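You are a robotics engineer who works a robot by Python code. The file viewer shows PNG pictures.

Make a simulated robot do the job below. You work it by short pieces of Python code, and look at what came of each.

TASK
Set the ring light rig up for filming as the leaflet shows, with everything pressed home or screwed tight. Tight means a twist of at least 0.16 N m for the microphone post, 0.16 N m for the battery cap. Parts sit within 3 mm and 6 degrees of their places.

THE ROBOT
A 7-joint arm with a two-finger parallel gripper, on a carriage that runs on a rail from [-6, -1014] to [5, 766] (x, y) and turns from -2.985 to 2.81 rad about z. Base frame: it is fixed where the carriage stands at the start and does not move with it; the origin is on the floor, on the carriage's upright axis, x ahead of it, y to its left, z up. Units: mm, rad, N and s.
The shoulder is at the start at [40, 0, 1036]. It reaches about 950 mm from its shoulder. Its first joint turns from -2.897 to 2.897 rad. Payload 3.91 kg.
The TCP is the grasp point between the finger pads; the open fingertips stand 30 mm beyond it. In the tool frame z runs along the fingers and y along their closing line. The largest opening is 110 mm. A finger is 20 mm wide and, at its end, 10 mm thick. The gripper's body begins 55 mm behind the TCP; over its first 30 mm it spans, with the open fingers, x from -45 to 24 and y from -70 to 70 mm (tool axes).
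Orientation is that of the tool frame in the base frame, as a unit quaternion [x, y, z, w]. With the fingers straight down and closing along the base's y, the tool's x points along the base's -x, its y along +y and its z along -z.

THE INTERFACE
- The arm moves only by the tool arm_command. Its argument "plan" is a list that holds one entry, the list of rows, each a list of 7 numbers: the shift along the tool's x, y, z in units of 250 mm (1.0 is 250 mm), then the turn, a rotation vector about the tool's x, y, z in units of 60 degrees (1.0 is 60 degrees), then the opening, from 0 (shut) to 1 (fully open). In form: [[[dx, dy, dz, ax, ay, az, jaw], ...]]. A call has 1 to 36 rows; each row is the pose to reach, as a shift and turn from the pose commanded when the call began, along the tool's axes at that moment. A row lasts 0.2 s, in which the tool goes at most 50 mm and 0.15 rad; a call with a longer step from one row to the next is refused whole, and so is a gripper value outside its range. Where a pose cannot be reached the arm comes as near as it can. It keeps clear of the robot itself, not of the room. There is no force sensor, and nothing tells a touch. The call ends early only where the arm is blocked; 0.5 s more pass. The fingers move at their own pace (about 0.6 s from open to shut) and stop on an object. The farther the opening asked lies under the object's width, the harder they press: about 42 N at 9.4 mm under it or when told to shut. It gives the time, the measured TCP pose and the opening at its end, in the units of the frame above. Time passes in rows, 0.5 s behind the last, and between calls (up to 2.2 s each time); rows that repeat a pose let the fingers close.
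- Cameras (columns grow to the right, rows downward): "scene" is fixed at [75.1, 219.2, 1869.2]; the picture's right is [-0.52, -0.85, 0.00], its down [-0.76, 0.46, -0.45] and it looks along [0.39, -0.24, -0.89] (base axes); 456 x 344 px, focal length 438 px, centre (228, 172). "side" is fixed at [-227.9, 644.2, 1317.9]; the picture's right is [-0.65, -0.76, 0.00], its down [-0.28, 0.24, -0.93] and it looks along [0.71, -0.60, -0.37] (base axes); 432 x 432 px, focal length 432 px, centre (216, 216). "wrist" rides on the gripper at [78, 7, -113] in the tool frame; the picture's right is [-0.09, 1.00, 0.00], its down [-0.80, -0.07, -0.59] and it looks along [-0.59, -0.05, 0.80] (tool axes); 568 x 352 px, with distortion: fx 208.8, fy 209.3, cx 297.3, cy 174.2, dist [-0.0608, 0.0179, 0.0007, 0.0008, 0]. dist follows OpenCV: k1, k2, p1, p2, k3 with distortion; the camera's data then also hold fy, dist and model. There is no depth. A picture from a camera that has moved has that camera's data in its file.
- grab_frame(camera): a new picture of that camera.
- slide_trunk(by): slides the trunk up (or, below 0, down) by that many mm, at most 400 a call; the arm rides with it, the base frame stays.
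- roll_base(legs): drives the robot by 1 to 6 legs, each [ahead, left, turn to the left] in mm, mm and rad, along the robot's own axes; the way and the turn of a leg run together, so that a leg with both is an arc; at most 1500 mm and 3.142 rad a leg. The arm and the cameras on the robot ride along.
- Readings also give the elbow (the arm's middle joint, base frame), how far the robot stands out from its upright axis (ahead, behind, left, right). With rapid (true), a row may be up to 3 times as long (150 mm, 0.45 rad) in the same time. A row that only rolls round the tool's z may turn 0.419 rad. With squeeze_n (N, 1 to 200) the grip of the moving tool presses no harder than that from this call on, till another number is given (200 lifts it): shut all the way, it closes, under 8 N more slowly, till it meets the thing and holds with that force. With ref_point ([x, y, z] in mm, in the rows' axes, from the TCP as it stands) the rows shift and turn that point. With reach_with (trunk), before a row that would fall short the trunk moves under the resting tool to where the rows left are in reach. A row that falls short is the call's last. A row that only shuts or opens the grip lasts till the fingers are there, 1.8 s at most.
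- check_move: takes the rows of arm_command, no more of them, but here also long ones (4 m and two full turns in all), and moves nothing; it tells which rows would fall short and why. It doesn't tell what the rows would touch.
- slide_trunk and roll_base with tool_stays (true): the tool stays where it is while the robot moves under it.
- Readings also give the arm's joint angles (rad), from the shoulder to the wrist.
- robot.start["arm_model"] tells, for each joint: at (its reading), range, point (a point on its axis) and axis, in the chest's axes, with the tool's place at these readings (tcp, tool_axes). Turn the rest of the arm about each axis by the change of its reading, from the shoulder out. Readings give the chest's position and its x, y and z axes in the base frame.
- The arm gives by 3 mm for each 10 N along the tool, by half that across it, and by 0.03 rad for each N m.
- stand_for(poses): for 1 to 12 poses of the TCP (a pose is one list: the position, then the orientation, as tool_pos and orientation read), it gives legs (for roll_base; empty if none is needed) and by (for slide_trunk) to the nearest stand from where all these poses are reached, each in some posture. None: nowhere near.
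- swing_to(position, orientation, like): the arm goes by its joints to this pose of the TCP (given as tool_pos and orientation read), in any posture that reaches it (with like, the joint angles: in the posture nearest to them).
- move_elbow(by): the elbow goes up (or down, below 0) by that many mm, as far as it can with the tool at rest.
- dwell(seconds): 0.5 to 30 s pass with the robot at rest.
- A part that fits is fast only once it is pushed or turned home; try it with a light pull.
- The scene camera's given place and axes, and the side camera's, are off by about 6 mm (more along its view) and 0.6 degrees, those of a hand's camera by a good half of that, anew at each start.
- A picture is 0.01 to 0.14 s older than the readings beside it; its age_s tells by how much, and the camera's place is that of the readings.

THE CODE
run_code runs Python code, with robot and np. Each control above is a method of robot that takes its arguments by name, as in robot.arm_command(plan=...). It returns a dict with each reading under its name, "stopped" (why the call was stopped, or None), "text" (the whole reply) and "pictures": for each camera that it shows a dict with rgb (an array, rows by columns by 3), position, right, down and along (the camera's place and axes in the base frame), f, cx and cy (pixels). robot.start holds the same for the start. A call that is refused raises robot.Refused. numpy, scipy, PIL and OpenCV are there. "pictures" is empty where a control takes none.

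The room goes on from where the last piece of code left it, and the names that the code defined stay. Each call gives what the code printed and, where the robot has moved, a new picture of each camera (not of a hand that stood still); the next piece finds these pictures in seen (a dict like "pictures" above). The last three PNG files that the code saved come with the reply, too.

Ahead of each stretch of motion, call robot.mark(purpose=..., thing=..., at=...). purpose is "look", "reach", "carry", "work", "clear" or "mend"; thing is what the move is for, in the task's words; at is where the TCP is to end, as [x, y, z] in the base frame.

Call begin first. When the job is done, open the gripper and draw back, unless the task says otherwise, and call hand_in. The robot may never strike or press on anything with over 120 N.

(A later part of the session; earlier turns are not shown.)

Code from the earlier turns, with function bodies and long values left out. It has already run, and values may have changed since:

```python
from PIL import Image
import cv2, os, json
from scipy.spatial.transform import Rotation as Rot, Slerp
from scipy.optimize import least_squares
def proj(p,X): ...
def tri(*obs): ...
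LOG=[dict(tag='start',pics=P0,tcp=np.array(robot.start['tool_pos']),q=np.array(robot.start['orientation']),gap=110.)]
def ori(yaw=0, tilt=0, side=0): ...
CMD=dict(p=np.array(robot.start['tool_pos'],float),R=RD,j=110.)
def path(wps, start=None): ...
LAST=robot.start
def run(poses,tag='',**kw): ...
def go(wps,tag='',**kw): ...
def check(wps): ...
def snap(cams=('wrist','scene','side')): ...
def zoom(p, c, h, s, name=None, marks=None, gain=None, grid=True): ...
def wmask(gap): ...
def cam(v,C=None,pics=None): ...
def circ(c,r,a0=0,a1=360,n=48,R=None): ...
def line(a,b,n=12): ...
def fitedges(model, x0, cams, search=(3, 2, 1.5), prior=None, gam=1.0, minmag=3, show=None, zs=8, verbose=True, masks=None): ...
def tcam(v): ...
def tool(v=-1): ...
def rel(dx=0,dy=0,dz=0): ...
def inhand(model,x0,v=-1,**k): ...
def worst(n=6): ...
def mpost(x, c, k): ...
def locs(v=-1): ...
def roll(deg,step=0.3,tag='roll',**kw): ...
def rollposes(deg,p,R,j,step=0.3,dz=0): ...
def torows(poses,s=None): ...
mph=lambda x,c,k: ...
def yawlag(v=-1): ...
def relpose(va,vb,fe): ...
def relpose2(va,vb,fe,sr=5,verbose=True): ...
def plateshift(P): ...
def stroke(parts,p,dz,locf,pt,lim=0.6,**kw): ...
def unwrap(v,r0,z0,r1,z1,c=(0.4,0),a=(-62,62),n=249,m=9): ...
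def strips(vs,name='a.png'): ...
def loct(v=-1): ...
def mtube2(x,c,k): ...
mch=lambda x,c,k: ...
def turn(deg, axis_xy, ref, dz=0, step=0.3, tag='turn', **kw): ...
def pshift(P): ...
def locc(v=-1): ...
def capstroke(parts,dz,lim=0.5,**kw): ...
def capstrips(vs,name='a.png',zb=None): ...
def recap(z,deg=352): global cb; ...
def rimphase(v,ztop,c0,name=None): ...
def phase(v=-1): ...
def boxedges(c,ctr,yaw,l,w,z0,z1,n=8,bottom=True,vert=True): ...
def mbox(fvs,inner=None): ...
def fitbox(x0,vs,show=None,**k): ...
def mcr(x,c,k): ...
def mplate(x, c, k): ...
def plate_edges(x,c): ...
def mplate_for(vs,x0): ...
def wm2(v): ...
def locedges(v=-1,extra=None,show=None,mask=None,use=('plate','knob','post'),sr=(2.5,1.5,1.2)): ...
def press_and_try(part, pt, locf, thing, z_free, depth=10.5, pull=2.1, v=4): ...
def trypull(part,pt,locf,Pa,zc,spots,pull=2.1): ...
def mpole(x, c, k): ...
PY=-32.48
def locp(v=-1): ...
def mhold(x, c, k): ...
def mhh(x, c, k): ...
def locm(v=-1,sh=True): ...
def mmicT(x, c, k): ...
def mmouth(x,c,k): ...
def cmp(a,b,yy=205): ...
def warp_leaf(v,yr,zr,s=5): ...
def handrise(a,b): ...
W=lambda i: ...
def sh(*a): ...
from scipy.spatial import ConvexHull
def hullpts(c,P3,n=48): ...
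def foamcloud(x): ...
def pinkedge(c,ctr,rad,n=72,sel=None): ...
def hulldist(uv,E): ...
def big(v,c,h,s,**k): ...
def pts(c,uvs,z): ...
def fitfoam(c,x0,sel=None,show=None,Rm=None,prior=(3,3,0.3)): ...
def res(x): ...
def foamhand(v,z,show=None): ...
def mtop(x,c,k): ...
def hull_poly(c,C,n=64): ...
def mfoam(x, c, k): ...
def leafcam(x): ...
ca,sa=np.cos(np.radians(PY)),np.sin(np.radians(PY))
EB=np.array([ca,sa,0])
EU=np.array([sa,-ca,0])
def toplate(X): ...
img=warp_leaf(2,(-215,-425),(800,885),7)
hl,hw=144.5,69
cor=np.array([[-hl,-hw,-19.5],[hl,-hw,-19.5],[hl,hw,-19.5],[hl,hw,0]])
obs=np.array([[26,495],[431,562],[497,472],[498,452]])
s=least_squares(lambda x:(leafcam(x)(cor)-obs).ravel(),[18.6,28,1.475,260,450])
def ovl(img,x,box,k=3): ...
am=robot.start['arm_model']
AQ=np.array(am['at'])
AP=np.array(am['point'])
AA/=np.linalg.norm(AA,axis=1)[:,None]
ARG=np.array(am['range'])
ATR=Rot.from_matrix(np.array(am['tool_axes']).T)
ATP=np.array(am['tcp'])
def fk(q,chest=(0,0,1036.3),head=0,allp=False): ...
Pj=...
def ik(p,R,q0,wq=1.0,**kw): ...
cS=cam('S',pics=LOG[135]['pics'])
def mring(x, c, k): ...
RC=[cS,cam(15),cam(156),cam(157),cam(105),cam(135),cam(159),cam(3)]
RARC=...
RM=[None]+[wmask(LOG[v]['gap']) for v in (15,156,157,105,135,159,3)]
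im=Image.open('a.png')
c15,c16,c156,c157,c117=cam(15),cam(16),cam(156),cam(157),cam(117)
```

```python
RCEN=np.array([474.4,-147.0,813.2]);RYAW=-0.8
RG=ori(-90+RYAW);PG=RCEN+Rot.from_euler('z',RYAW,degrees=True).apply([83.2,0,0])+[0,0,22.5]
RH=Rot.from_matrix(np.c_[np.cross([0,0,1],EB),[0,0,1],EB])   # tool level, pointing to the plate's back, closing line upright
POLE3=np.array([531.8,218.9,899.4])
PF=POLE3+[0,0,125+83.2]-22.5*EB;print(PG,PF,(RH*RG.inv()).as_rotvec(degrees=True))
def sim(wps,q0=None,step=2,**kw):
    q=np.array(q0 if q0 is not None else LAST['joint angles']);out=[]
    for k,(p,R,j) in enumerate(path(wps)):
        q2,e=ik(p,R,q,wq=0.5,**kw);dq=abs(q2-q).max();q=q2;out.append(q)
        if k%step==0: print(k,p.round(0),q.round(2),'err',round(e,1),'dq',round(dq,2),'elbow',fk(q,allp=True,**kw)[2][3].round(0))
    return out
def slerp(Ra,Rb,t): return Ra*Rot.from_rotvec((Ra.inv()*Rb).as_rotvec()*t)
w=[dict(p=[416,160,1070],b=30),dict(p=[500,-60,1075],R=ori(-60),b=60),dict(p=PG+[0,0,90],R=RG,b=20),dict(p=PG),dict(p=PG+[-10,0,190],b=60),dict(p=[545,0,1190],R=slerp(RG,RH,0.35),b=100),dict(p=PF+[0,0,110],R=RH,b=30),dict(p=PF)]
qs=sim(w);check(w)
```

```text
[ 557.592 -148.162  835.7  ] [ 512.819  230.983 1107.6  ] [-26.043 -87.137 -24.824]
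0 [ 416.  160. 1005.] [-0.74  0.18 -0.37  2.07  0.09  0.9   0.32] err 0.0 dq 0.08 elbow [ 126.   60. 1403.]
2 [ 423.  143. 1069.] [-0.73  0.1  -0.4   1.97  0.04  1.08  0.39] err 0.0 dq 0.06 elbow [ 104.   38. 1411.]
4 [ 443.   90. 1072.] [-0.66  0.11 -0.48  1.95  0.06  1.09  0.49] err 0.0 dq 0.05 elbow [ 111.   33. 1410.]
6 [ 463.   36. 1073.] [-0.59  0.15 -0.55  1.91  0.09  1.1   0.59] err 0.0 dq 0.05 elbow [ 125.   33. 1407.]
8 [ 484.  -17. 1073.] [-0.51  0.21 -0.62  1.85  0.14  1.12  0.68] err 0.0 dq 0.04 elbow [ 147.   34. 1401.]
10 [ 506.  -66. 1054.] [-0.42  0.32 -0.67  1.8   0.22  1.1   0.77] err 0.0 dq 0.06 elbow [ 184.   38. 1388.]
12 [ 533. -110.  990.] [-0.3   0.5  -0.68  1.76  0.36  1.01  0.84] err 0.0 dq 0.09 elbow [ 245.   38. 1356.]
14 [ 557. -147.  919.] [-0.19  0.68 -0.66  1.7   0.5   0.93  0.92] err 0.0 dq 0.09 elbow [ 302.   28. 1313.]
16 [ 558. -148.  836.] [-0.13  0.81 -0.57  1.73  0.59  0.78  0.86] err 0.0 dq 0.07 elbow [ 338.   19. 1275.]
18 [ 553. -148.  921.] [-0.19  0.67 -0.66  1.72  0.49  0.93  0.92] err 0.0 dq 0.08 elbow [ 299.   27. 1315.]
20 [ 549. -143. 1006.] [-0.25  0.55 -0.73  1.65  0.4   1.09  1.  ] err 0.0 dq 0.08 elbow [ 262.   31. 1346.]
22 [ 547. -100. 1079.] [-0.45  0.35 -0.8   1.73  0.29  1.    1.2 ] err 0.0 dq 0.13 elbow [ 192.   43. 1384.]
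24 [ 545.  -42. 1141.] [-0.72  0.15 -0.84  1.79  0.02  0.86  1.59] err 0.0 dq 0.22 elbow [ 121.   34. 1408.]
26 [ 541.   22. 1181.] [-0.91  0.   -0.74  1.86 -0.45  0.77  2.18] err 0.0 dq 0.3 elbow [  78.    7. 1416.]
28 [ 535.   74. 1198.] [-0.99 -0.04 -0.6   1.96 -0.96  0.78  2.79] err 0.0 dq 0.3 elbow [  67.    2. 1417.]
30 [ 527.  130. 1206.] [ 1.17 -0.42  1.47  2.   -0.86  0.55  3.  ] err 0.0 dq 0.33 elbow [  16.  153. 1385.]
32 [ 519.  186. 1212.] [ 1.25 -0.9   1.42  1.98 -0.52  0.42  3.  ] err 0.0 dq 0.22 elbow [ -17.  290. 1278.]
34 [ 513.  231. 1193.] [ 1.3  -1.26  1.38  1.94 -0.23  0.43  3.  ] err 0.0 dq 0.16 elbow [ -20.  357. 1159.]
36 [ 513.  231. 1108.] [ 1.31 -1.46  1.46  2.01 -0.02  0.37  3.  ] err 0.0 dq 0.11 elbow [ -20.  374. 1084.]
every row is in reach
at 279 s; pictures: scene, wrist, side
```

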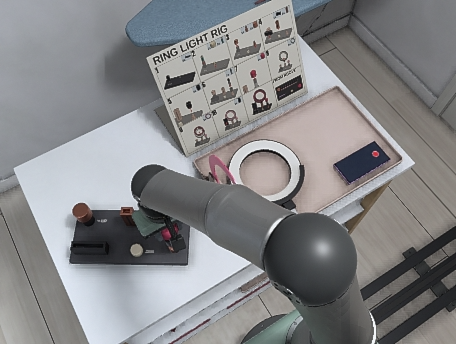

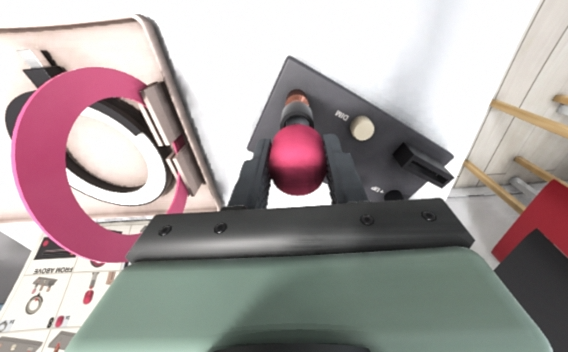

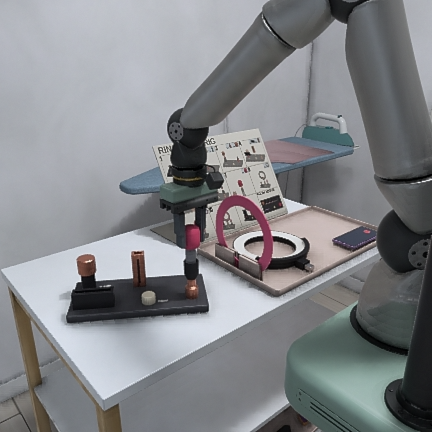

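```python
def RHy(yaw,pitch=90): return Rot.from_euler('z',yaw,degrees=True)*Rot.from_euler('y',-pitch,degrees=True)*ori(-90)
print((RHy(PY)*RH.inv()).magnitude())
w=[dict(p=[416,160,1070],b=30),dict(p=[500,-60,1075],R=ori(-60),b=60),dict(p=PG+[0,0,90],R=RG,b=20),dict(p=PG),
   dict(p=PG+[0,0,70],b=30),dict(p=[585,-165,1060],R=RHy(-10,45),b=60),dict(p=[585,-130,1160],R=RHy(-10,90),b=60),dict(p=[580,90,1165],R=RHy(-10),b=60),dict(p=PF+[0,0,55],R=RH,b=20),dict(p=PF)]
qs=sim(w,step=1);check(w)
```

```text
2.8441001681421824e-16
0 [ 416.  160. 1005.] [-0.74  0.18 -0.37  2.07  0.09  0.9   0.32] err 0.0 dq 0.08 elbow [ 126.   60. 1403.]
1 [ 416.  160. 1047.] [-0.75  0.13 -0.38  2.01  0.05  1.02  0.35] err 0.0 dq 0.11 elbow [ 110.   46. 1409.]
2 [ 423.  143. 1069.] [-0.73  0.1  -0.4   1.97  0.04  1.08  0.39] err 0.0 dq 0.06 elbow [ 104.   38. 1411.]
3 [ 432.  117. 1071.] [-0.7   0.1  -0.44  1.96  0.05  1.09  0.44] err 0.0 dq 0.06 elbow [ 107.   35. 1411.]
4 [ 443.   90. 1072.] [-0.66  0.11 -0.48  1.95  0.06  1.09  0.49] err 0.0 dq 0.05 elbow [ 111.   33. 1410.]
5 [ 453.   63. 1072.] [-0.63  0.13 -0.51  1.94  0.07  1.09  0.54] err 0.0 dq 0.05 elbow [ 117.   33. 1409.]
6 [ 463.   36. 1073.] [-0.59  0.15 -0.55  1.91  0.09  1.1   0.59] err 0.0 dq 0.05 elbow [ 125.   33. 1407.]
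7 [ 474.    9. 1073.] [-0.55  0.18 -0.59  1.88  0.11  1.11  0.63] err 0.0 dq 0.04 elbow [ 135.   33. 1405.]
8 [ 484.  -17. 1073.] [-0.51  0.21 -0.62  1.85  0.14  1.12  0.68] err 0.0 dq 0.04 elbow [ 147.   34. 1401.]
9 [ 494.  -41. 1068.] [-0.47  0.26 -0.65  1.82  0.17  1.12  0.73] err 0.0 dq 0.05 elbow [ 162.   36. 1396.]
10 [ 506.  -66. 1054.] [-0.42  0.32 -0.67  1.8   0.22  1.1   0.77] err 0.0 dq 0.06 elbow [ 184.   38. 1388.]
11 [ 520.  -90. 1024.] [-0.35  0.4  -0.68  1.78  0.29  1.06  0.8 ] err 0.0 dq 0.09 elbow [ 214.   39. 1374.]
12 [ 533. -110.  990.] [-0.3   0.5  -0.68  1.76  0.36  1.01  0.84] err 0.0 dq 0.09 elbow [ 245.   38. 1356.]
13 [ 546. -130.  956.] [-0.24  0.59 -0.67  1.73  0.43  0.97  0.88] err 0.0 dq 0.09 elbow [ 275.   34. 1336.]
14 [ 557. -147.  919.] [-0.19  0.68 -0.66  1.7   0.5   0.93  0.92] err 0.0 dq 0.09 elbow [ 302.   28. 1313.]
15 [ 558. -148.  878.] [-0.16  0.74 -0.61  1.72  0.55  0.85  0.89] err 0.0 dq 0.08 elbow [ 320.   24. 1295.]
16 [ 558. -148.  836.] [-0.13  0.81 -0.57  1.73  0.59  0.78  0.86] err 0.0 dq 0.07 elbow [ 338.   19. 1275.]
17 [ 558. -148.  879.] [-0.16  0.74 -0.62  1.72  0.54  0.86  0.89] err 0.0 dq 0.08 elbow [ 319.   24. 1296.]
18 [ 560. -150.  916.] [-0.18  0.67 -0.64  1.73  0.53  0.86  0.91] err 0.0 dq 0.07 elbow [ 299.   25. 1316.]
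19 [ 564. -152.  942.] [-0.19  0.58 -0.65  1.8   0.57  0.75  0.88] err 0.0 dq 0.11 elbow [ 273.   23. 1338.]
20 [ 569. -155.  968.] [-0.2   0.5  -0.64  1.86  0.61  0.64  0.85] err 0.0 dq 0.11 elbow [ 248.   18. 1356.]
21 [ 573. -158.  993.] [-0.19  0.42 -0.62  1.91  0.67  0.53  0.81] err 0.0 dq 0.11 elbow [ 223.   12. 1371.]
22 [ 578. -160. 1019.] [-0.16  0.34 -0.57  1.96  0.76  0.41  0.74] err 0.0 dq 0.12 elbow [ 199.    4. 1384.]
23 [ 581. -160. 1045.] [-0.09  0.27 -0.48  2.    0.9   0.29  0.61] err 0.0 dq 0.14 elbow [ 174.   -5. 1394.]
24 [ 583. -158. 1067.] [ 0.02  0.21 -0.33  2.06  1.31  0.18  0.19] err 0.0 dq 0.41 elbow [ 153.  -15. 1401.]
25 [ 584. -155. 1084.] [-0.23  0.2  -0.61  2.11  2.06  0.25 -0.52] err 0.0 dq 0.75 elbow [ 147.    3. 1403.]
26 [ 585. -150. 1101.] [-0.4   0.19 -0.77  2.17  2.45  0.37 -0.88] err 0.0 dq 0.39 elbow [ 142.   14. 1404.]
27 [ 585. -144. 1118.] [-0.48  0.19 -0.85  2.21  2.68  0.51 -1.08] err 0.0 dq 0.23 elbow [ 138.   19. 1405.]
28 [ 585. -136. 1132.] [-0.53  0.2  -0.88  2.26  2.83  0.67 -1.2 ] err 0.0 dq 0.16 elbow [ 140.   24. 1404.]
29 [ 585. -126. 1144.] [-0.83  0.37 -1.23  2.29  2.86  0.88 -1.05] err 0.0 dq 0.35 elbow [ 167.   86. 1386.]
30 [ 584. -100. 1158.] [-1.06  0.68 -1.54  2.31  2.86  0.98 -0.7 ] err 0.0 dq 0.34 elbow [ 192.  191. 1330.]
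31 [ 583.  -56. 1162.] [-1.19  0.91 -1.67  2.32  2.86  0.94 -0.47] err 0.0 dq 0.23 elbow [ 185.  262. 1274.]
32 [ 582.  -13. 1163.] [-1.3   1.05 -1.73  2.32  2.86  0.86 -0.32] err 0.0 dq 0.15 elbow [ 163.  304. 1231.]
33 [ 581.   31. 1164.] [-1.4   1.13 -1.76  2.31  2.86  0.75 -0.23] err 0.0 dq 0.1 elbow [ 134.  330. 1205.]
34 [ 577.   74. 1164.] [-1.5   1.18 -1.78  2.29  2.86  0.64 -0.18] err 0.0 dq 0.12 elbow [ 101.  345. 1187.]
35 [ 566.  116. 1164.] [-1.62  1.24 -1.78  2.25  2.86  0.41 -0.12] err 0.0 dq 0.23 elbow [  60.  358. 1167.]
36 [ 548.  157. 1164.] [-1.73  1.28 -1.77  2.18  2.86  0.12 -0.08] err 0.0 dq 0.29 elbow [  20.  363. 1154.]
37 [ 530.  196. 1163.] [-1.8   1.29 -1.74  2.08  2.86 -0.17 -0.05] err 0.0 dq 0.28 elbow [  -7.  362. 1148.]
38 [ 513.  230. 1151.] [-1.84  1.31 -1.69  1.99  2.86 -0.4  -0.01] err 0.0 dq 0.24 elbow [ -21.  363. 1139.]
39 [ 513.  231. 1108.] [-1.84  1.38 -1.63  2.01  2.86 -0.39  0.09] err 0.0 dq 0.1 elbow [ -21.  369. 1112.]
every row is in reach
at 279 s; pictures: scene, wrist, side
```

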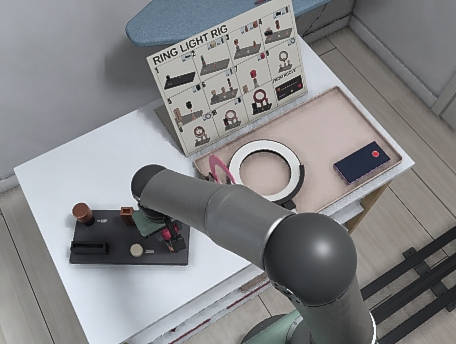

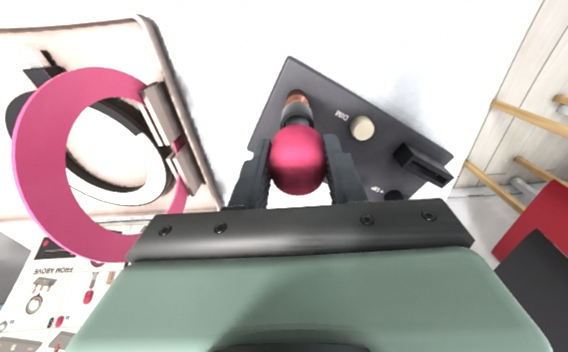

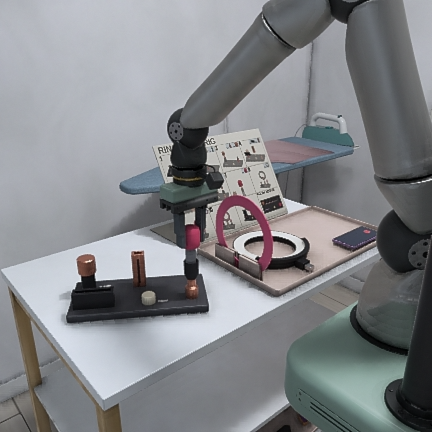

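```python
def ik3(p,R,q0,j3,**kw):
    def r(q):
        a,b=fk(q,**kw);return np.r_[a-p,(b*R.inv()).as_rotvec()*300,0.01*(q-q0),100*(q[2]-j3)]
    s=least_squares(r,np.clip(q0,ARG[:,0]+1e-3,ARG[:,1]-1e-3),bounds=(ARG[:,0],ARG[:,1]));return s.x,np.linalg.norm(s.fun[:6])
PH=PF+[0,0,50]
for j3 in (-1.4,-1.1,-0.8,-0.5,-0.2,0.1,0.4):
    q,e=ik3(PH,RH,np.array([-0.9+j3*.8,0.2,j3,2.0,1.3,-1.3,0.5]),j3);print(j3,q.round(2),round(e,2),fk(q,allp=True)[2][3].round(0))
# obstacles as point clouds
def obstacles():
    O={}
    O['filter']=np.vstack([np.c_[442+r*np.cos(t),-19+0*t,901+r*np.sin(t)] for r in(97,83,69) for t in[np.linspace(0,2*np.pi,120)]])
    Y,Z=np.meshgrid(np.arange(-430,10,10.),np.arange(800,1070,10.));O['leaflet']=np.c_[688.5+0.58*(Z.ravel()-900),Y.ravel(),Z.ravel()]
    O['mic']=np.vstack([circ([417,159.5,z],20,n=16) for z in np.arange(820,990,8.)])
    O['pole']=np.vstack([circ([531.8,218.9,z],17,n=12) for z in np.arange(820,901,8.)])
    O['cap']=np.vstack([circ([594.6,311.6,z],18,n=12) for z in np.arange(820,895,8.)])
    return O
from scipy.spatial import cKDTree
OB={k:cKDTree(v) for k,v in obstacles().items()}
ringT=np.vstack([circ([0,-83.2,z],r,n=72) for z in(2,32) for r in(102,69)]+[np.array([[x,-83.2-y,z] for x in(-13,13) for y in(110,125,144) for z in(12,32)])])
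handT=np.array([[x,y,z] for x in(-45,0,24) for y in(-70,0,70) for z in(-55,-85,-120)]+[[x,y,z] for x in(60,100) for y in(-25,35) for z in(-95,-135)]+[[x,y,z] for x in(-10,10) for y in(-35,35) for z in(30,0,-30)])
def sweep(poses,held=ringT,skip=()):
    out={}
    for k,(p,R) in enumerate(poses):
        X=p+R.apply(np.vstack([held,handT]))
        for n,t in OB.items():
            if n in skip: continue
            d=t.query(X)[0].min()
            if n not in out or d<out[n][0]: out[n]=(round(d),k)
        d=X[:,2].min()-803
        if 'table' not in out or d<out['table'][0]: out['table']=(round(d),k)
    return out
qa,_=ik(np.array([560,-150,1040.]),RG,np.array([-0.25,0.5,-0.7,1.65,0.4,1.15,1.0]))
for j3 in (-1.1,-0.8,-0.5):
    qb,e=ik3(PH,RH,np.array([-0.9+j3*.8,0.2,j3,2.0,1.3,-1.3,0.5]),j3)
    ps=[fk(qa+(qb-qa)*t) for t in np.linspace(0,1,21)];print(j3,sweep(ps))
    if j3==-0.8:
        for p,R in ps[::2]: print('  ',p.round(0),'plug',(p+R.apply([0,-227,22])).round(0),'toolz',R.apply([0,0,1]).round(2))
```

```text
-1.4 [-1.83  0.89 -1.4   1.98  2.04 -0.7   0.61] 0.0 [  -1.  298. 1271.]
-1.1 [-1.7   0.62 -1.1   1.98  1.77 -0.98  0.75] 0.0 [  43.  236. 1336.]
-0.8 [-1.5   0.47 -0.8   1.98  1.64 -1.17  0.77] 0.0 [  81.  194. 1363.]
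-0.5 [-1.27  0.4  -0.5   1.98  1.56 -1.3   0.78] 0.0 [ 110.  164. 1374.]
-0.2 [-1.02  0.36 -0.2   1.98  1.5  -1.4   0.78] 0.0 [ 135.  140. 1379.]
0.1 [-0.77  0.36  0.1   1.98  1.45 -1.49  0.77] 0.0 [ 159.  119. 1379.]
0.4 [-0.51  0.38  0.4   1.98  1.39 -1.59  0.75] 0.0 [ 184.   98. 1376.]
-1.1 {'filter': (2, 4), 'leaflet': (46, 7), 'mic': (42, 20), 'pole': (22, 18), 'cap': (65, 17), 'table': (68, 9)}
-0.8 {'filter': (1, 4), 'leaflet': (46, 5), 'mic': (42, 20), 'pole': (25, 18), 'cap': (61, 17), 'table': (77, 9)}
   [ 560. -150. 1040.] plug [ 333. -147. 1018.] toolz [ 0. -0. -1.]
   [ 613.  -90. 1036.] plug [ 398. -102.  963.] toolz [ 0.23 -0.   -0.97]
   [ 655.  -28. 1042.] plug [461. -48. 924.] toolz [ 0.44  0.01 -0.9 ]
   [ 683.   33. 1055.] plug [518.  11. 900.] toolz [ 0.61  0.01 -0.79]
   [ 697.   87. 1073.] plug [564.  70. 889.] toolz [ 0.75  0.   -0.66]
   [ 697.  134. 1093.] plug [597. 123. 888.] toolz [ 0.85 -0.03 -0.52]
   [ 683.  171. 1111.] plug [614. 167. 894.] toolz [ 0.92 -0.1  -0.39]
   [ 656.  198. 1128.] plug [616. 200. 903.] toolz [ 0.95 -0.19 -0.27]
   [ 618.  217. 1141.] plug [603. 219. 913.] toolz [ 0.94 -0.29 -0.16]
   [ 570.  227. 1150.] plug [574. 225. 922.] toolz [ 0.91 -0.41 -0.08]
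   [ 513.  231. 1158.] plug [531. 219. 931.] toolz [ 0.84 -0.54 -0.  ]
-0.5 {'filter': (2, 5), 'leaflet': (43, 7), 'mic': (42, 20), 'pole': (26, 18), 'cap': (59, 17), 'table': (78, 9)}
at 279 s; pictures: none, as the robot has not moved
```

```python
for pa,hb_ in [([545,-110,1120],110),([530,-90,1150],130),([520,-60,1180],140),([510,-40,1220],170)]:
    qa,_=ik(np.array(pa,float),RG,np.array([-0.35,0.3,-0.7,1.65,0.2,1.3,1.0]))
    qb,e=ik3(PF+[0,0,hb_],RH,np.array([-1.5,0.4,-0.8,2.0,1.6,-1.2,0.7]),-0.75)
    ps=[fk(qa+(qb-qa)*t) for t in np.linspace(0,1,21)];print(pa,hb_,qa.round(2),qb.round(2),sweep(ps),'max x',max(p[0] for p,R in ps).round(0),'min plug z',min((p+R.apply([0,-227,22]))[2] for p,R in ps).round(0))
```

```text
[545, -110, 1120] 110 [-0.31  0.41 -0.72  1.51  0.27  1.33  1.15] [-1.47  0.35 -0.75  1.91  1.62 -1.23  0.62] {'filter': (5, 4), 'leaflet': (93, 7), 'mic': (80, 20), 'pole': (90, 20), 'cap': (109, 17), 'table': (155, 8)} max x 691.0 min plug z 964.0
[530, -90, 1150] 130 [-0.37  0.34 -0.73  1.51  0.23  1.38  1.22] [-1.48  0.31 -0.75  1.88  1.62 -1.25  0.57] {'filter': (21, 4), 'leaflet': (117, 7), 'mic': (96, 20), 'pole': (108, 9), 'cap': (131, 18), 'table': (182, 8)} max x 680.0 min plug z 991.0
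[520, -60, 1180] 140 [-0.44  0.28 -0.72  1.49  0.19  1.44  1.3 ] [-1.48  0.3  -0.75  1.87  1.62 -1.25  0.54] {'filter': (61, 4), 'leaflet': (145, 7), 'mic': (80, 6), 'pole': (115, 8), 'cap': (138, 11), 'table': (205, 8)} max x 668.0 min plug z 1015.0
[510, -40, 1220] 170 [-0.48  0.24 -0.71  1.42  0.16  1.54  1.37] [-1.49  0.26 -0.75  1.82  1.62 -1.27  0.46] {'filter': (101, 4), 'leaflet': (176, 6), 'mic': (93, 5), 'pole': (150, 20), 'cap': (173, 10), 'table': (245, 7)} max x 660.0 min plug z 1051.0
at 279 s; pictures: none, as the robot has not moved
```

```python
robot.mark(purpose='clear',thing='foam windscreen',at=[416,159.8,1050])
go([dict(p=[415.6,159.7,974.0],v=6),dict(j=60,hold=1)],'foam release')
robot.mark(purpose='reach',thing='ring light',at=[float(a) for a in PG])
w=[dict(p=[416,159.7,1060],v=28,b=35),dict(p=[475,20,1072],b=50,R=ori(-35)),dict(p=[545,-115,1045],b=60,R=ori(-75),j=50),dict(p=PG+[0,0,110],b=25,R=RG,j=48),dict(p=PG+[0,0,52],v=20)]
print(sweep([(p,R) for p,R,j in path(w)][3:],held=np.zeros((1,3))))
go(w,'ring hover')
P=snap();v=len(LOG)-1
Image.fromarray(zoom(P['wrist'],(230,130),(200,120),4,gain=0.8)).save('a.png')
```

```text
[164] foam release t=280.5 tcp=[415.8 160.2 972.6] err=[ 0.2  0.5 -1.4] rerr(deg)=[0.115 0.115 0.   ] gap=60.3 stopped=None J=[-0.726, 0.237, -0.365, 2.105, 0.12, 0.819, 0.288]
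{'filter': (39, 14), 'leaflet': (62, 14), 'mic': (46, 0), 'pole': (160, 0), 'cap': (241, 0), 'table': (55, 14)}
[165] ring hover t=284.6 tcp=[ 558.2 -147.9  888.3] err=[0.608 0.262 0.6  ] rerr(deg)=[ 0.162 -0.001 -0.01 ] gap=48.1 stopped=None J=[-0.175, 0.728, -0.628, 1.716, 0.536, 0.874, 0.899]
at 285 s; pictures: scene, wrist, side, a.png
```

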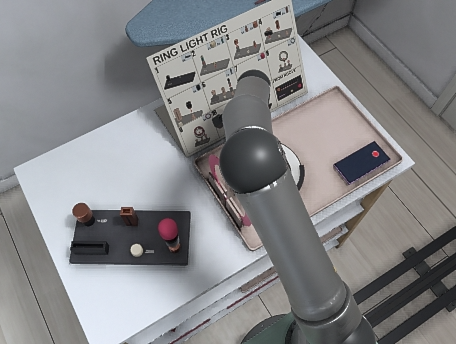

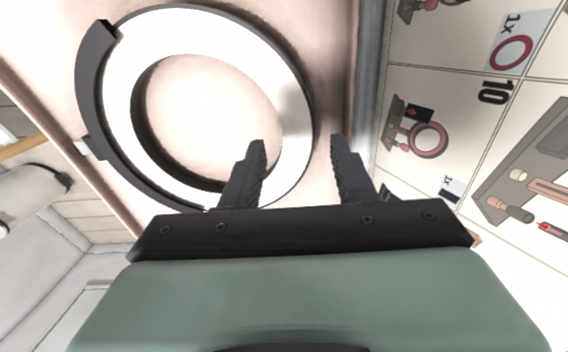

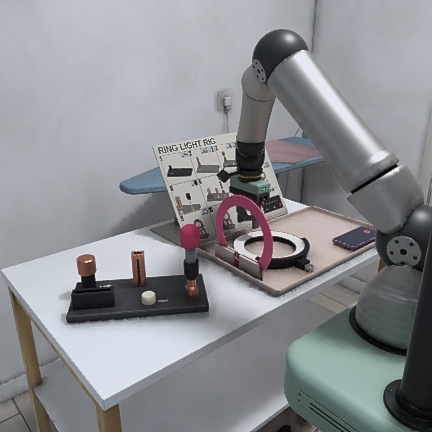

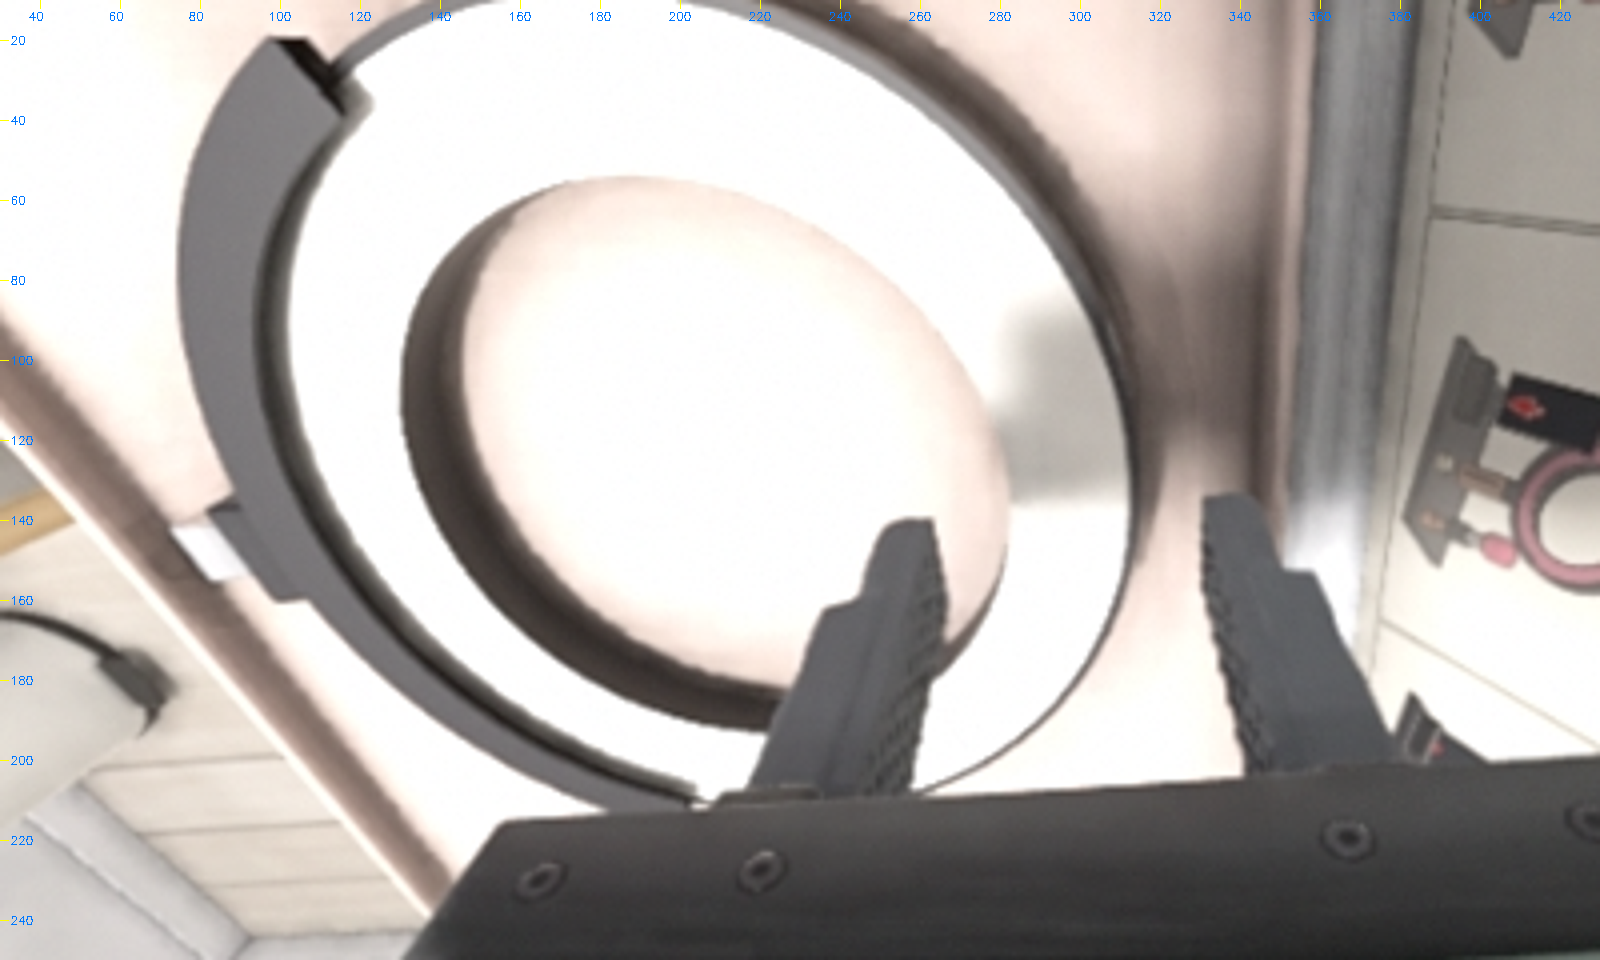

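```python
RS=dict(zf=9.9,ri=69.3,ro=96.9,rb=98.5,zl=17.5,rli=90,rlo=102,al=70,se=125,sw=13,pe=143.4,pw=7.5,pt=4.5)
# ring frame: origin at the centre (mid-plane), -x to the plug, +z to the face
def ringparts(S):
    a=S['al'];d={}
    d['wi']=lambda a0,a1:circ([0,0,S['zf']],S['ri'],a0,a1,int(abs(a1-a0)/4)+2)
    d['wo']=lambda a0,a1:circ([0,0,S['zf']],S['ro'],a0,a1,int(abs(a1-a0)/4)+2)
    d['li']=lambda a0,a1:circ([0,0,S['zl']],S['rli'],a0,a1,int(abs(a1-a0)/4)+2)
    d['lo']=lambda a0,a1:circ([0,0,S['zl']],S['rlo'],a0,a1,int(abs(a1-a0)/4)+2)
    d['le']=lambda s:np.array([[-r*np.cos(np.radians(a)),s*r*np.sin(np.radians(a)),S['zl']] for r in np.linspace(S['rli']+2,S['rlo']-2,6)])
    d['st']=lambda s,z=1,r0=110:line([-r0,s*S['sw'],z*9.8],[-S['se']+2,s*S['sw'],z*9.8],6)
    d['se']=lambda y0,y1,z=1:line([-S['se'],y0,z*9.8],[-S['se'],y1,z*9.8],6)
    d['ps']=lambda s,z=1,r0=129:line([-r0,s*S['pw'],z*S['pt']],[-S['pe']+2,s*S['pw'],z*S['pt']],6)
    d['pe']=lambda z=1:line([-S['pe'],-5.5,z*S['pt']],[-S['pe'],5.5,z*S['pt']],6)
    return d
VW={165:[('wi',115,235),('wi',-50,-15),('wo',-60,60),('li',115,235),('lo',113,166),('lo',192,235),('le',1),('st',1,1,116),('st',-1,1,116),('se',-11,11),('ps',1,1,133),('ps',-1,1,133),('pe',)],
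    15:[('wi',60,130),('wo',60,100),('li',120,215),('lo',113,160),('le',1),('st',1,1,108),('st',-1,-1,104),('pe',),('ps',1)],
    16:[('wi',80,130),('li',130,200),('lo',113,150),('st',1,1,108),('st',-1,-1,104),('pe',),('ps',1)],
    156:[('wi',60,140),('li',120,240),('lo',113,160),('st',1,1,108),('st',-1,-1,106),('se',4,11),('pe',),('ps',1)],
    117:[('li',150,245),('lo',135,165),('le',-1),('st',1,1,108),('st',-1,-1,106),('wo',-100,-70)],
    105:[('wi',-90,30),('wo',-100,-20),('li',200,245),('le',-1)],
    'S':[('wi',-100,100),('wo',-100,60),('li',150,245),('lo',190,245),('st',1,1,108),('st',-1,1,108),('pe',)]}
keys=list(RS);vs=list(VW)
def mringall(x,c,k):
    S=dict(zip(keys,x[3:3+len(keys)]));d=ringparts(S);Rz=Rot.from_euler('z',x[2],degrees=True);o=x[3+len(keys):].reshape(-1,3)[k]
    return [Rz.apply(d[e[0]](*e[1:]))+[x[0],x[1],813.2]+o for e in VW[vs[k]]]
cams=[cam(v) if v!='S' else cS for v in vs];ms=[wmask(LOG[v]['gap']) if v!='S' else None for v in vs]
x0=np.r_[474.4,-147,-0.8,list(RS.values()),np.zeros(3*len(vs))]
pr=np.r_[3,3,2,[.3,1,1,1,2,2,2,4,1,1,1,.6,.4],np.ones(3*len(vs))*0.6]
xr=fitedges(mringall,x0,cams,search=(4,3,2,1.2),prior=pr,masks=ms,verbose=False,gam=0.8)
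print(xr[:3],dict(zip(keys,xr[3:3+len(keys)].round(2))),xr[3+len(keys):].reshape(-1,3).round(1))
def ovr(k,ctr,h,s): return zoom(cams[k],ctr,h,s,marks=[np.vstack([proj(cams[k],l) for l in mringall(xr,cams[k],k)])],gain=0.8)
Image.fromarray(ovr(0,(195,110),(135,110),6)).save('a.png');Image.fromarray(np.hstack([ovr(1,(420,150),(85,80),5),ovr(3,(440,140),(80,80),5)])).save('b.png')
```

```text
[ 474.169 -146.662   -0.486] {'zf': np.float64(8.89), 'ri': np.float64(69.79), 'ro': np.float64(97.46), 'rb': np.float64(98.5), 'zl': np.float64(19.36), 'rli': np.float64(91.17), 'rlo': np.float64(104.28), 'al': np.float64(70.19), 'se': np.float64(125.06), 'sw': np.float64(13.3), 'pe': np.float64(143.03), 'pw': np.float64(7.16), 'pt': np.float64(5.45)} [[-0.3 -1.   0.8]
 [ 0.  -0.1  0.9]
 [ 0.   1.1  0.3]
 [ 0.4  0.   0.3]
 [-0.1  0.1  0.3]
 [-0.2  0.4 -0.6]
 [ 0.3 -1.   0.3]]
at 285 s; pictures: a.png, b.png
```

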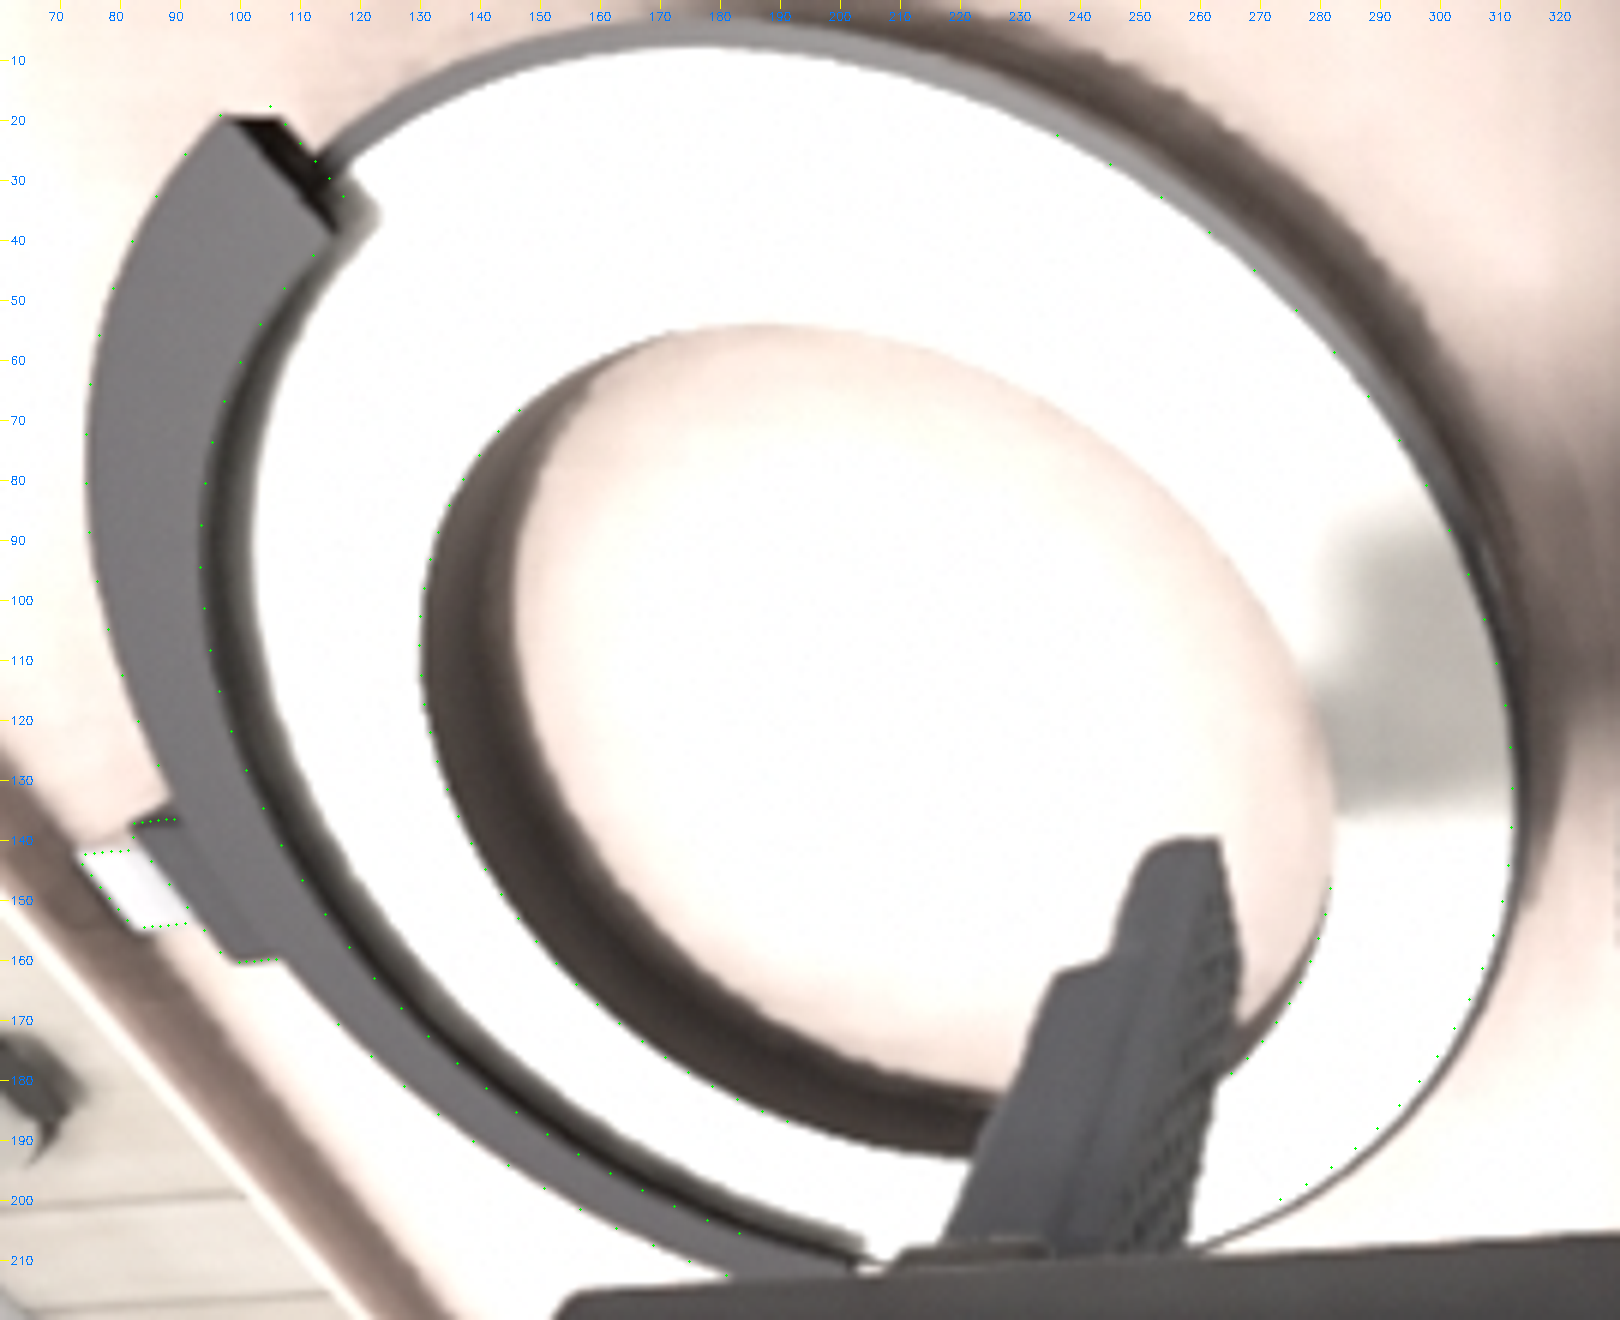

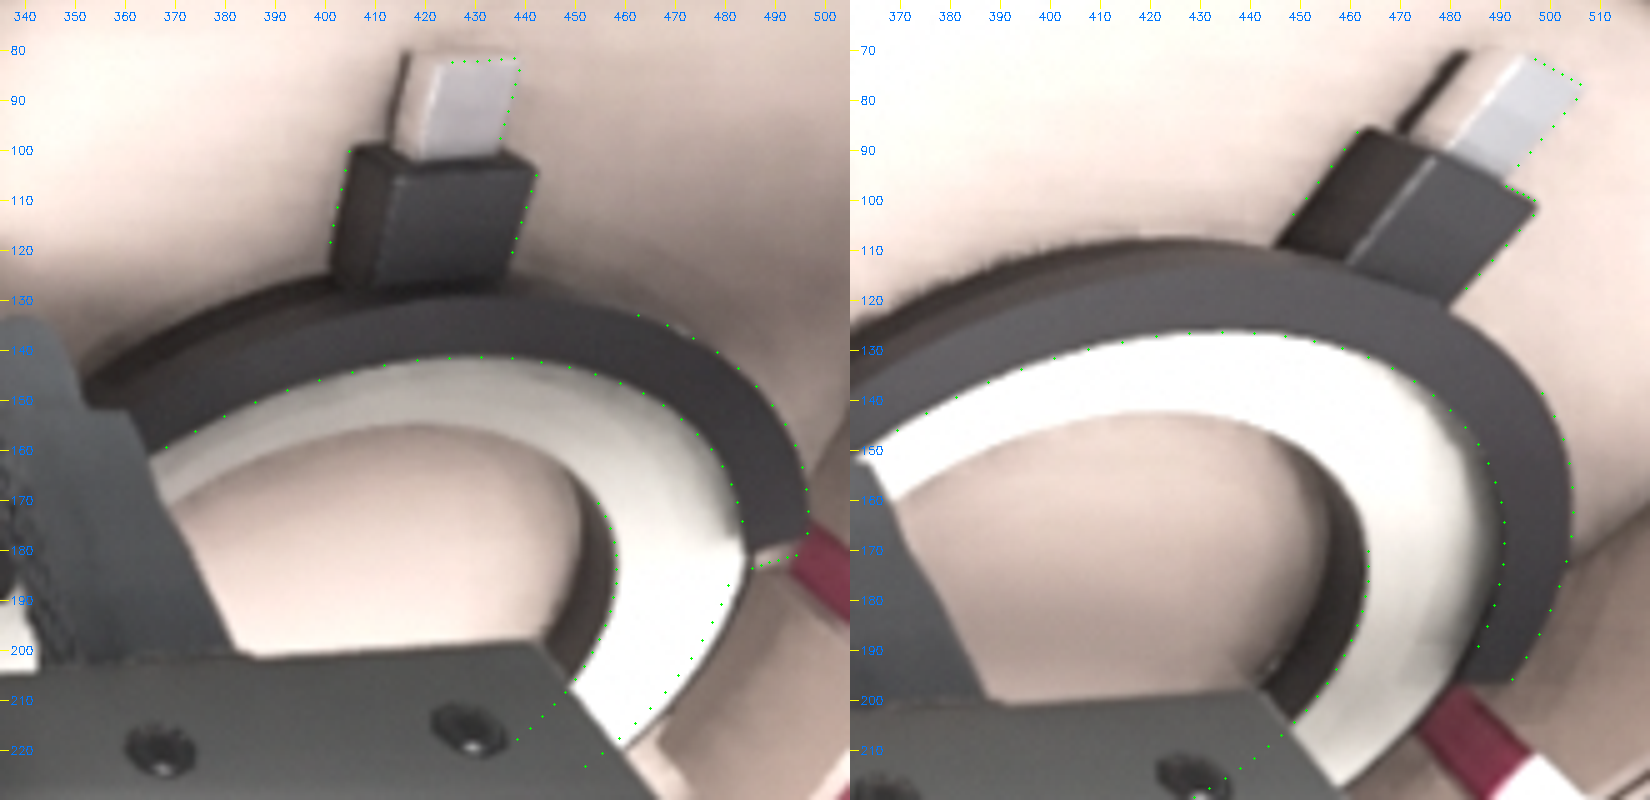

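```python
RS=dict(zip(keys,xr[3:3+len(keys)]));RS['al']=68
RG=ori(-90.5)
go([dict(p=[557.5,-148.4,848],R=RG,v=16,b=5),dict(p=[557.5,-148.4,837],v=5.5)],'ring pre')
P=snap();v=len(LOG)-1
RH_EDGES=[('wi',115,200),('wi',-40,50),('wo',-55,60),('li',115,200),('lo',113,166),('le',1)]
def mringT(x,c,k,E=None): # in the tool frame: centre xyz, small turn (deg)
    d=ringparts(RS);Rm=Rot.from_rotvec(x[3:6],degrees=True)*RT0
    return [Rm.apply(d[e[0]](*e[1:]))+x[:3] for e in (E or RH_EDGES)]
RT0=ori(-90).inv()
p,R=tool(v);x0=np.r_[R.inv().apply(np.array([473.9,-147.7,814.0])-p),0,0,0];print(x0)
xh=inhand(mringT,x0,prior=[3,3,2,.5,.5,.7],search=(3,2,1.2),masks=[wmask(LOG[v]['gap'])],gam=0.8)
Image.fromarray(zoom(tcam(v),(190,125),(185,120),4,marks=[np.vstack([proj(tcam(v),l) for l in mringT(xh,None,0,RH_EDGES+[('pe',),('ps',1),('ps',-1)])])],gain=0.8)).save('a.png')
```

```text
[166] ring pre t=285.9 tcp=[ 560.7 -149.6  836.8] err=[ 3.2 -1.2 -0.2] rerr(deg)=[ 0.162 -0.001 -0.31 ] gap=48.1 stopped=None J=[-0.147, 0.822, -0.593, 1.719, 0.614, 0.792, 0.841]
[  1.196 -87.029  22.426   0.      0.      0.   ]
fit [  0.685 -86.485  22.075   0.015   0.247  -0.398] sd [0.056 0.074 0.18  0.108 0.128 0.118] n [88] med px 0.16
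at 286 s; pictures: scene, wrist, side, a.png
```

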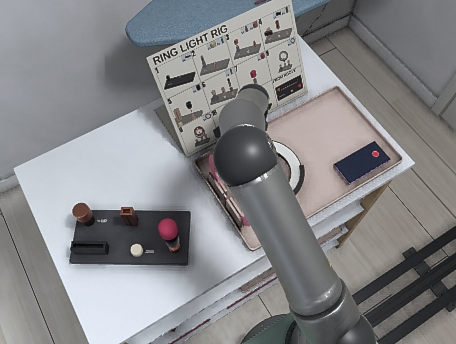

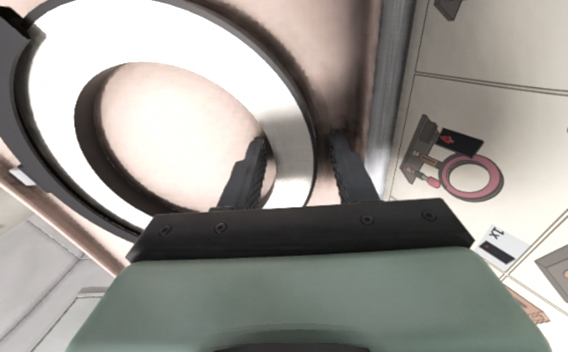

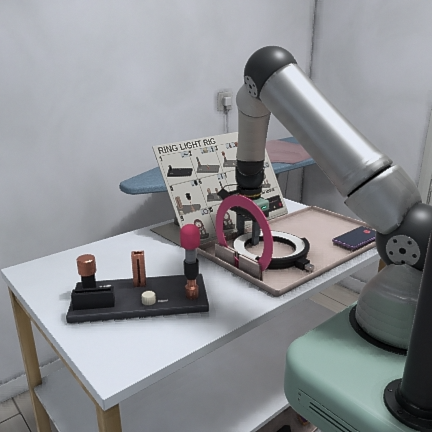

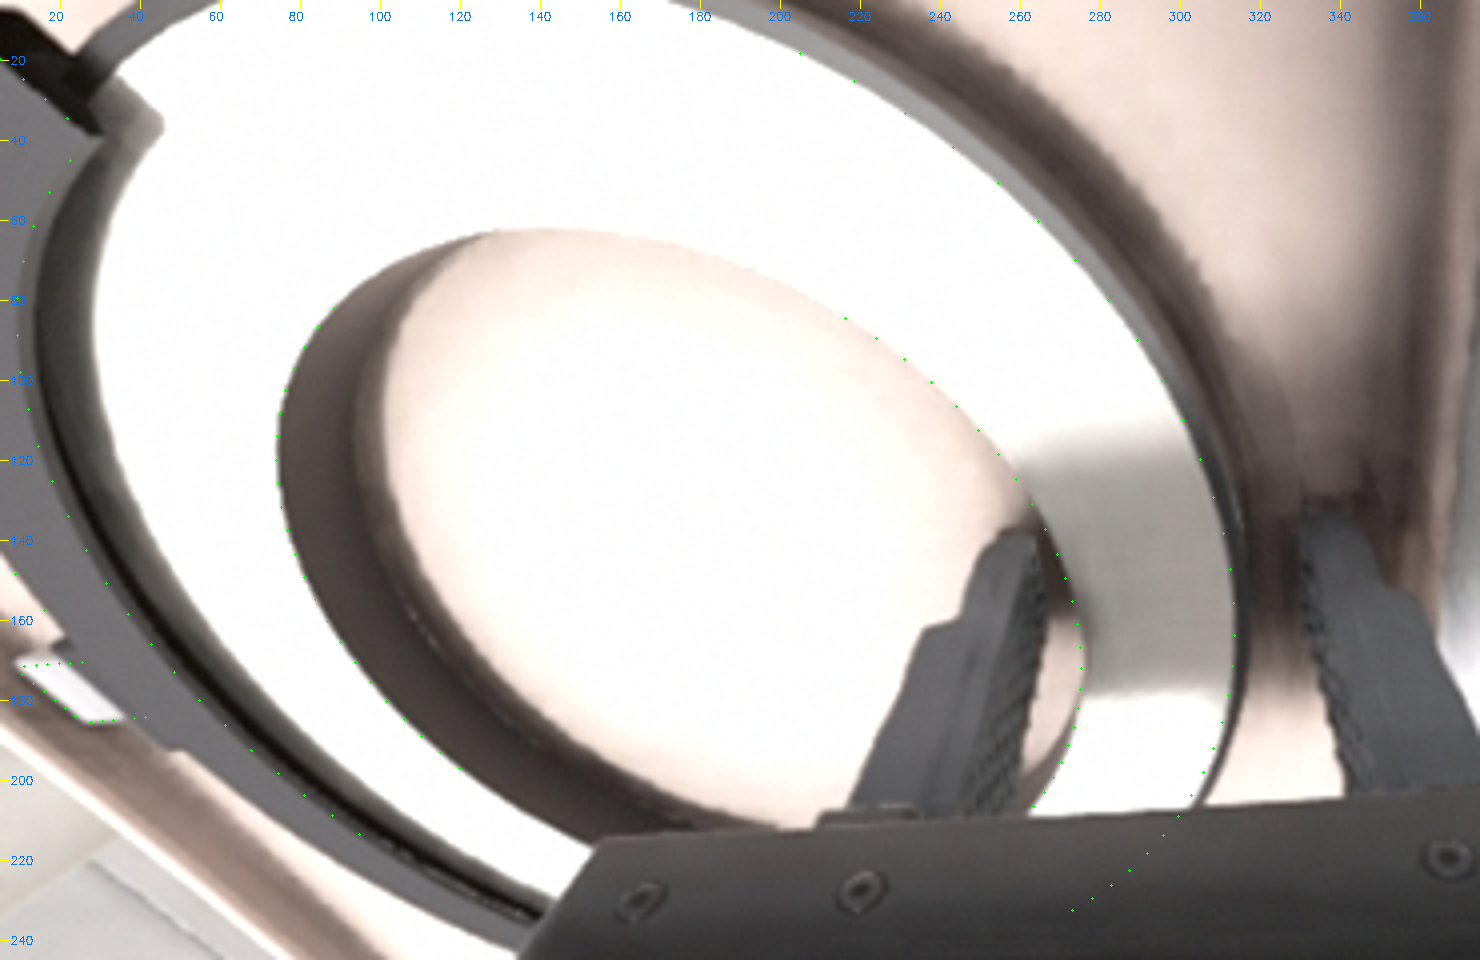

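```python
p=rel(dx=-2.4,dy=0.5,dz=-0.3)
run([(p,CMD['R'],42),(p,CMD['R'],34),(p,CMD['R'],0)],'ring grip')
P=snap();v=len(LOG)-1
xh=inhand(mringT,[0.3,-83.7,22.1,0,0,0],prior=[3,3,2,.5,.5,.7],search=(3,2,1.2),masks=[wmask(LOG[v]['gap'])],gam=0.8)
Image.fromarray(zoom(tcam(v),(190,125),(185,120),4,marks=[np.vstack([proj(tcam(v),l) for l in mringT(xh,None,0,RH_EDGES+[('pe',),('ps',1),('ps',-1)])])],gain=0.8)).save('a.png')
Image.fromarray(zoom(tcam(v),(35,175),(35,35),14,marks=[np.vstack([proj(tcam(v),l) for l in mringT(xh,None,0,[('pe',),('ps',1),('ps',-1),('st',1),('st',-1),('se',-11,11),('lo',160,200)])])],gain=0.8)).save('b.png')
```

```text
[167] ring grip t=286.7 tcp=[ 556.2 -149.5  836.4] err=[ 1.1 -1.6 -0.3] rerr(deg)=[ 0.081 -0.081 -0.31 ] gap=30.1 stopped=None J=[-0.147, 0.815, -0.592, 1.731, 0.614, 0.785, 0.836]
fit [  0.767 -85.285  22.494   0.198   0.231   0.153] sd [0.09  0.147 0.318 0.188 0.124 0.707] n [62] med px 0.12
at 287 s; pictures: scene, wrist, side, a.png, b.png
```

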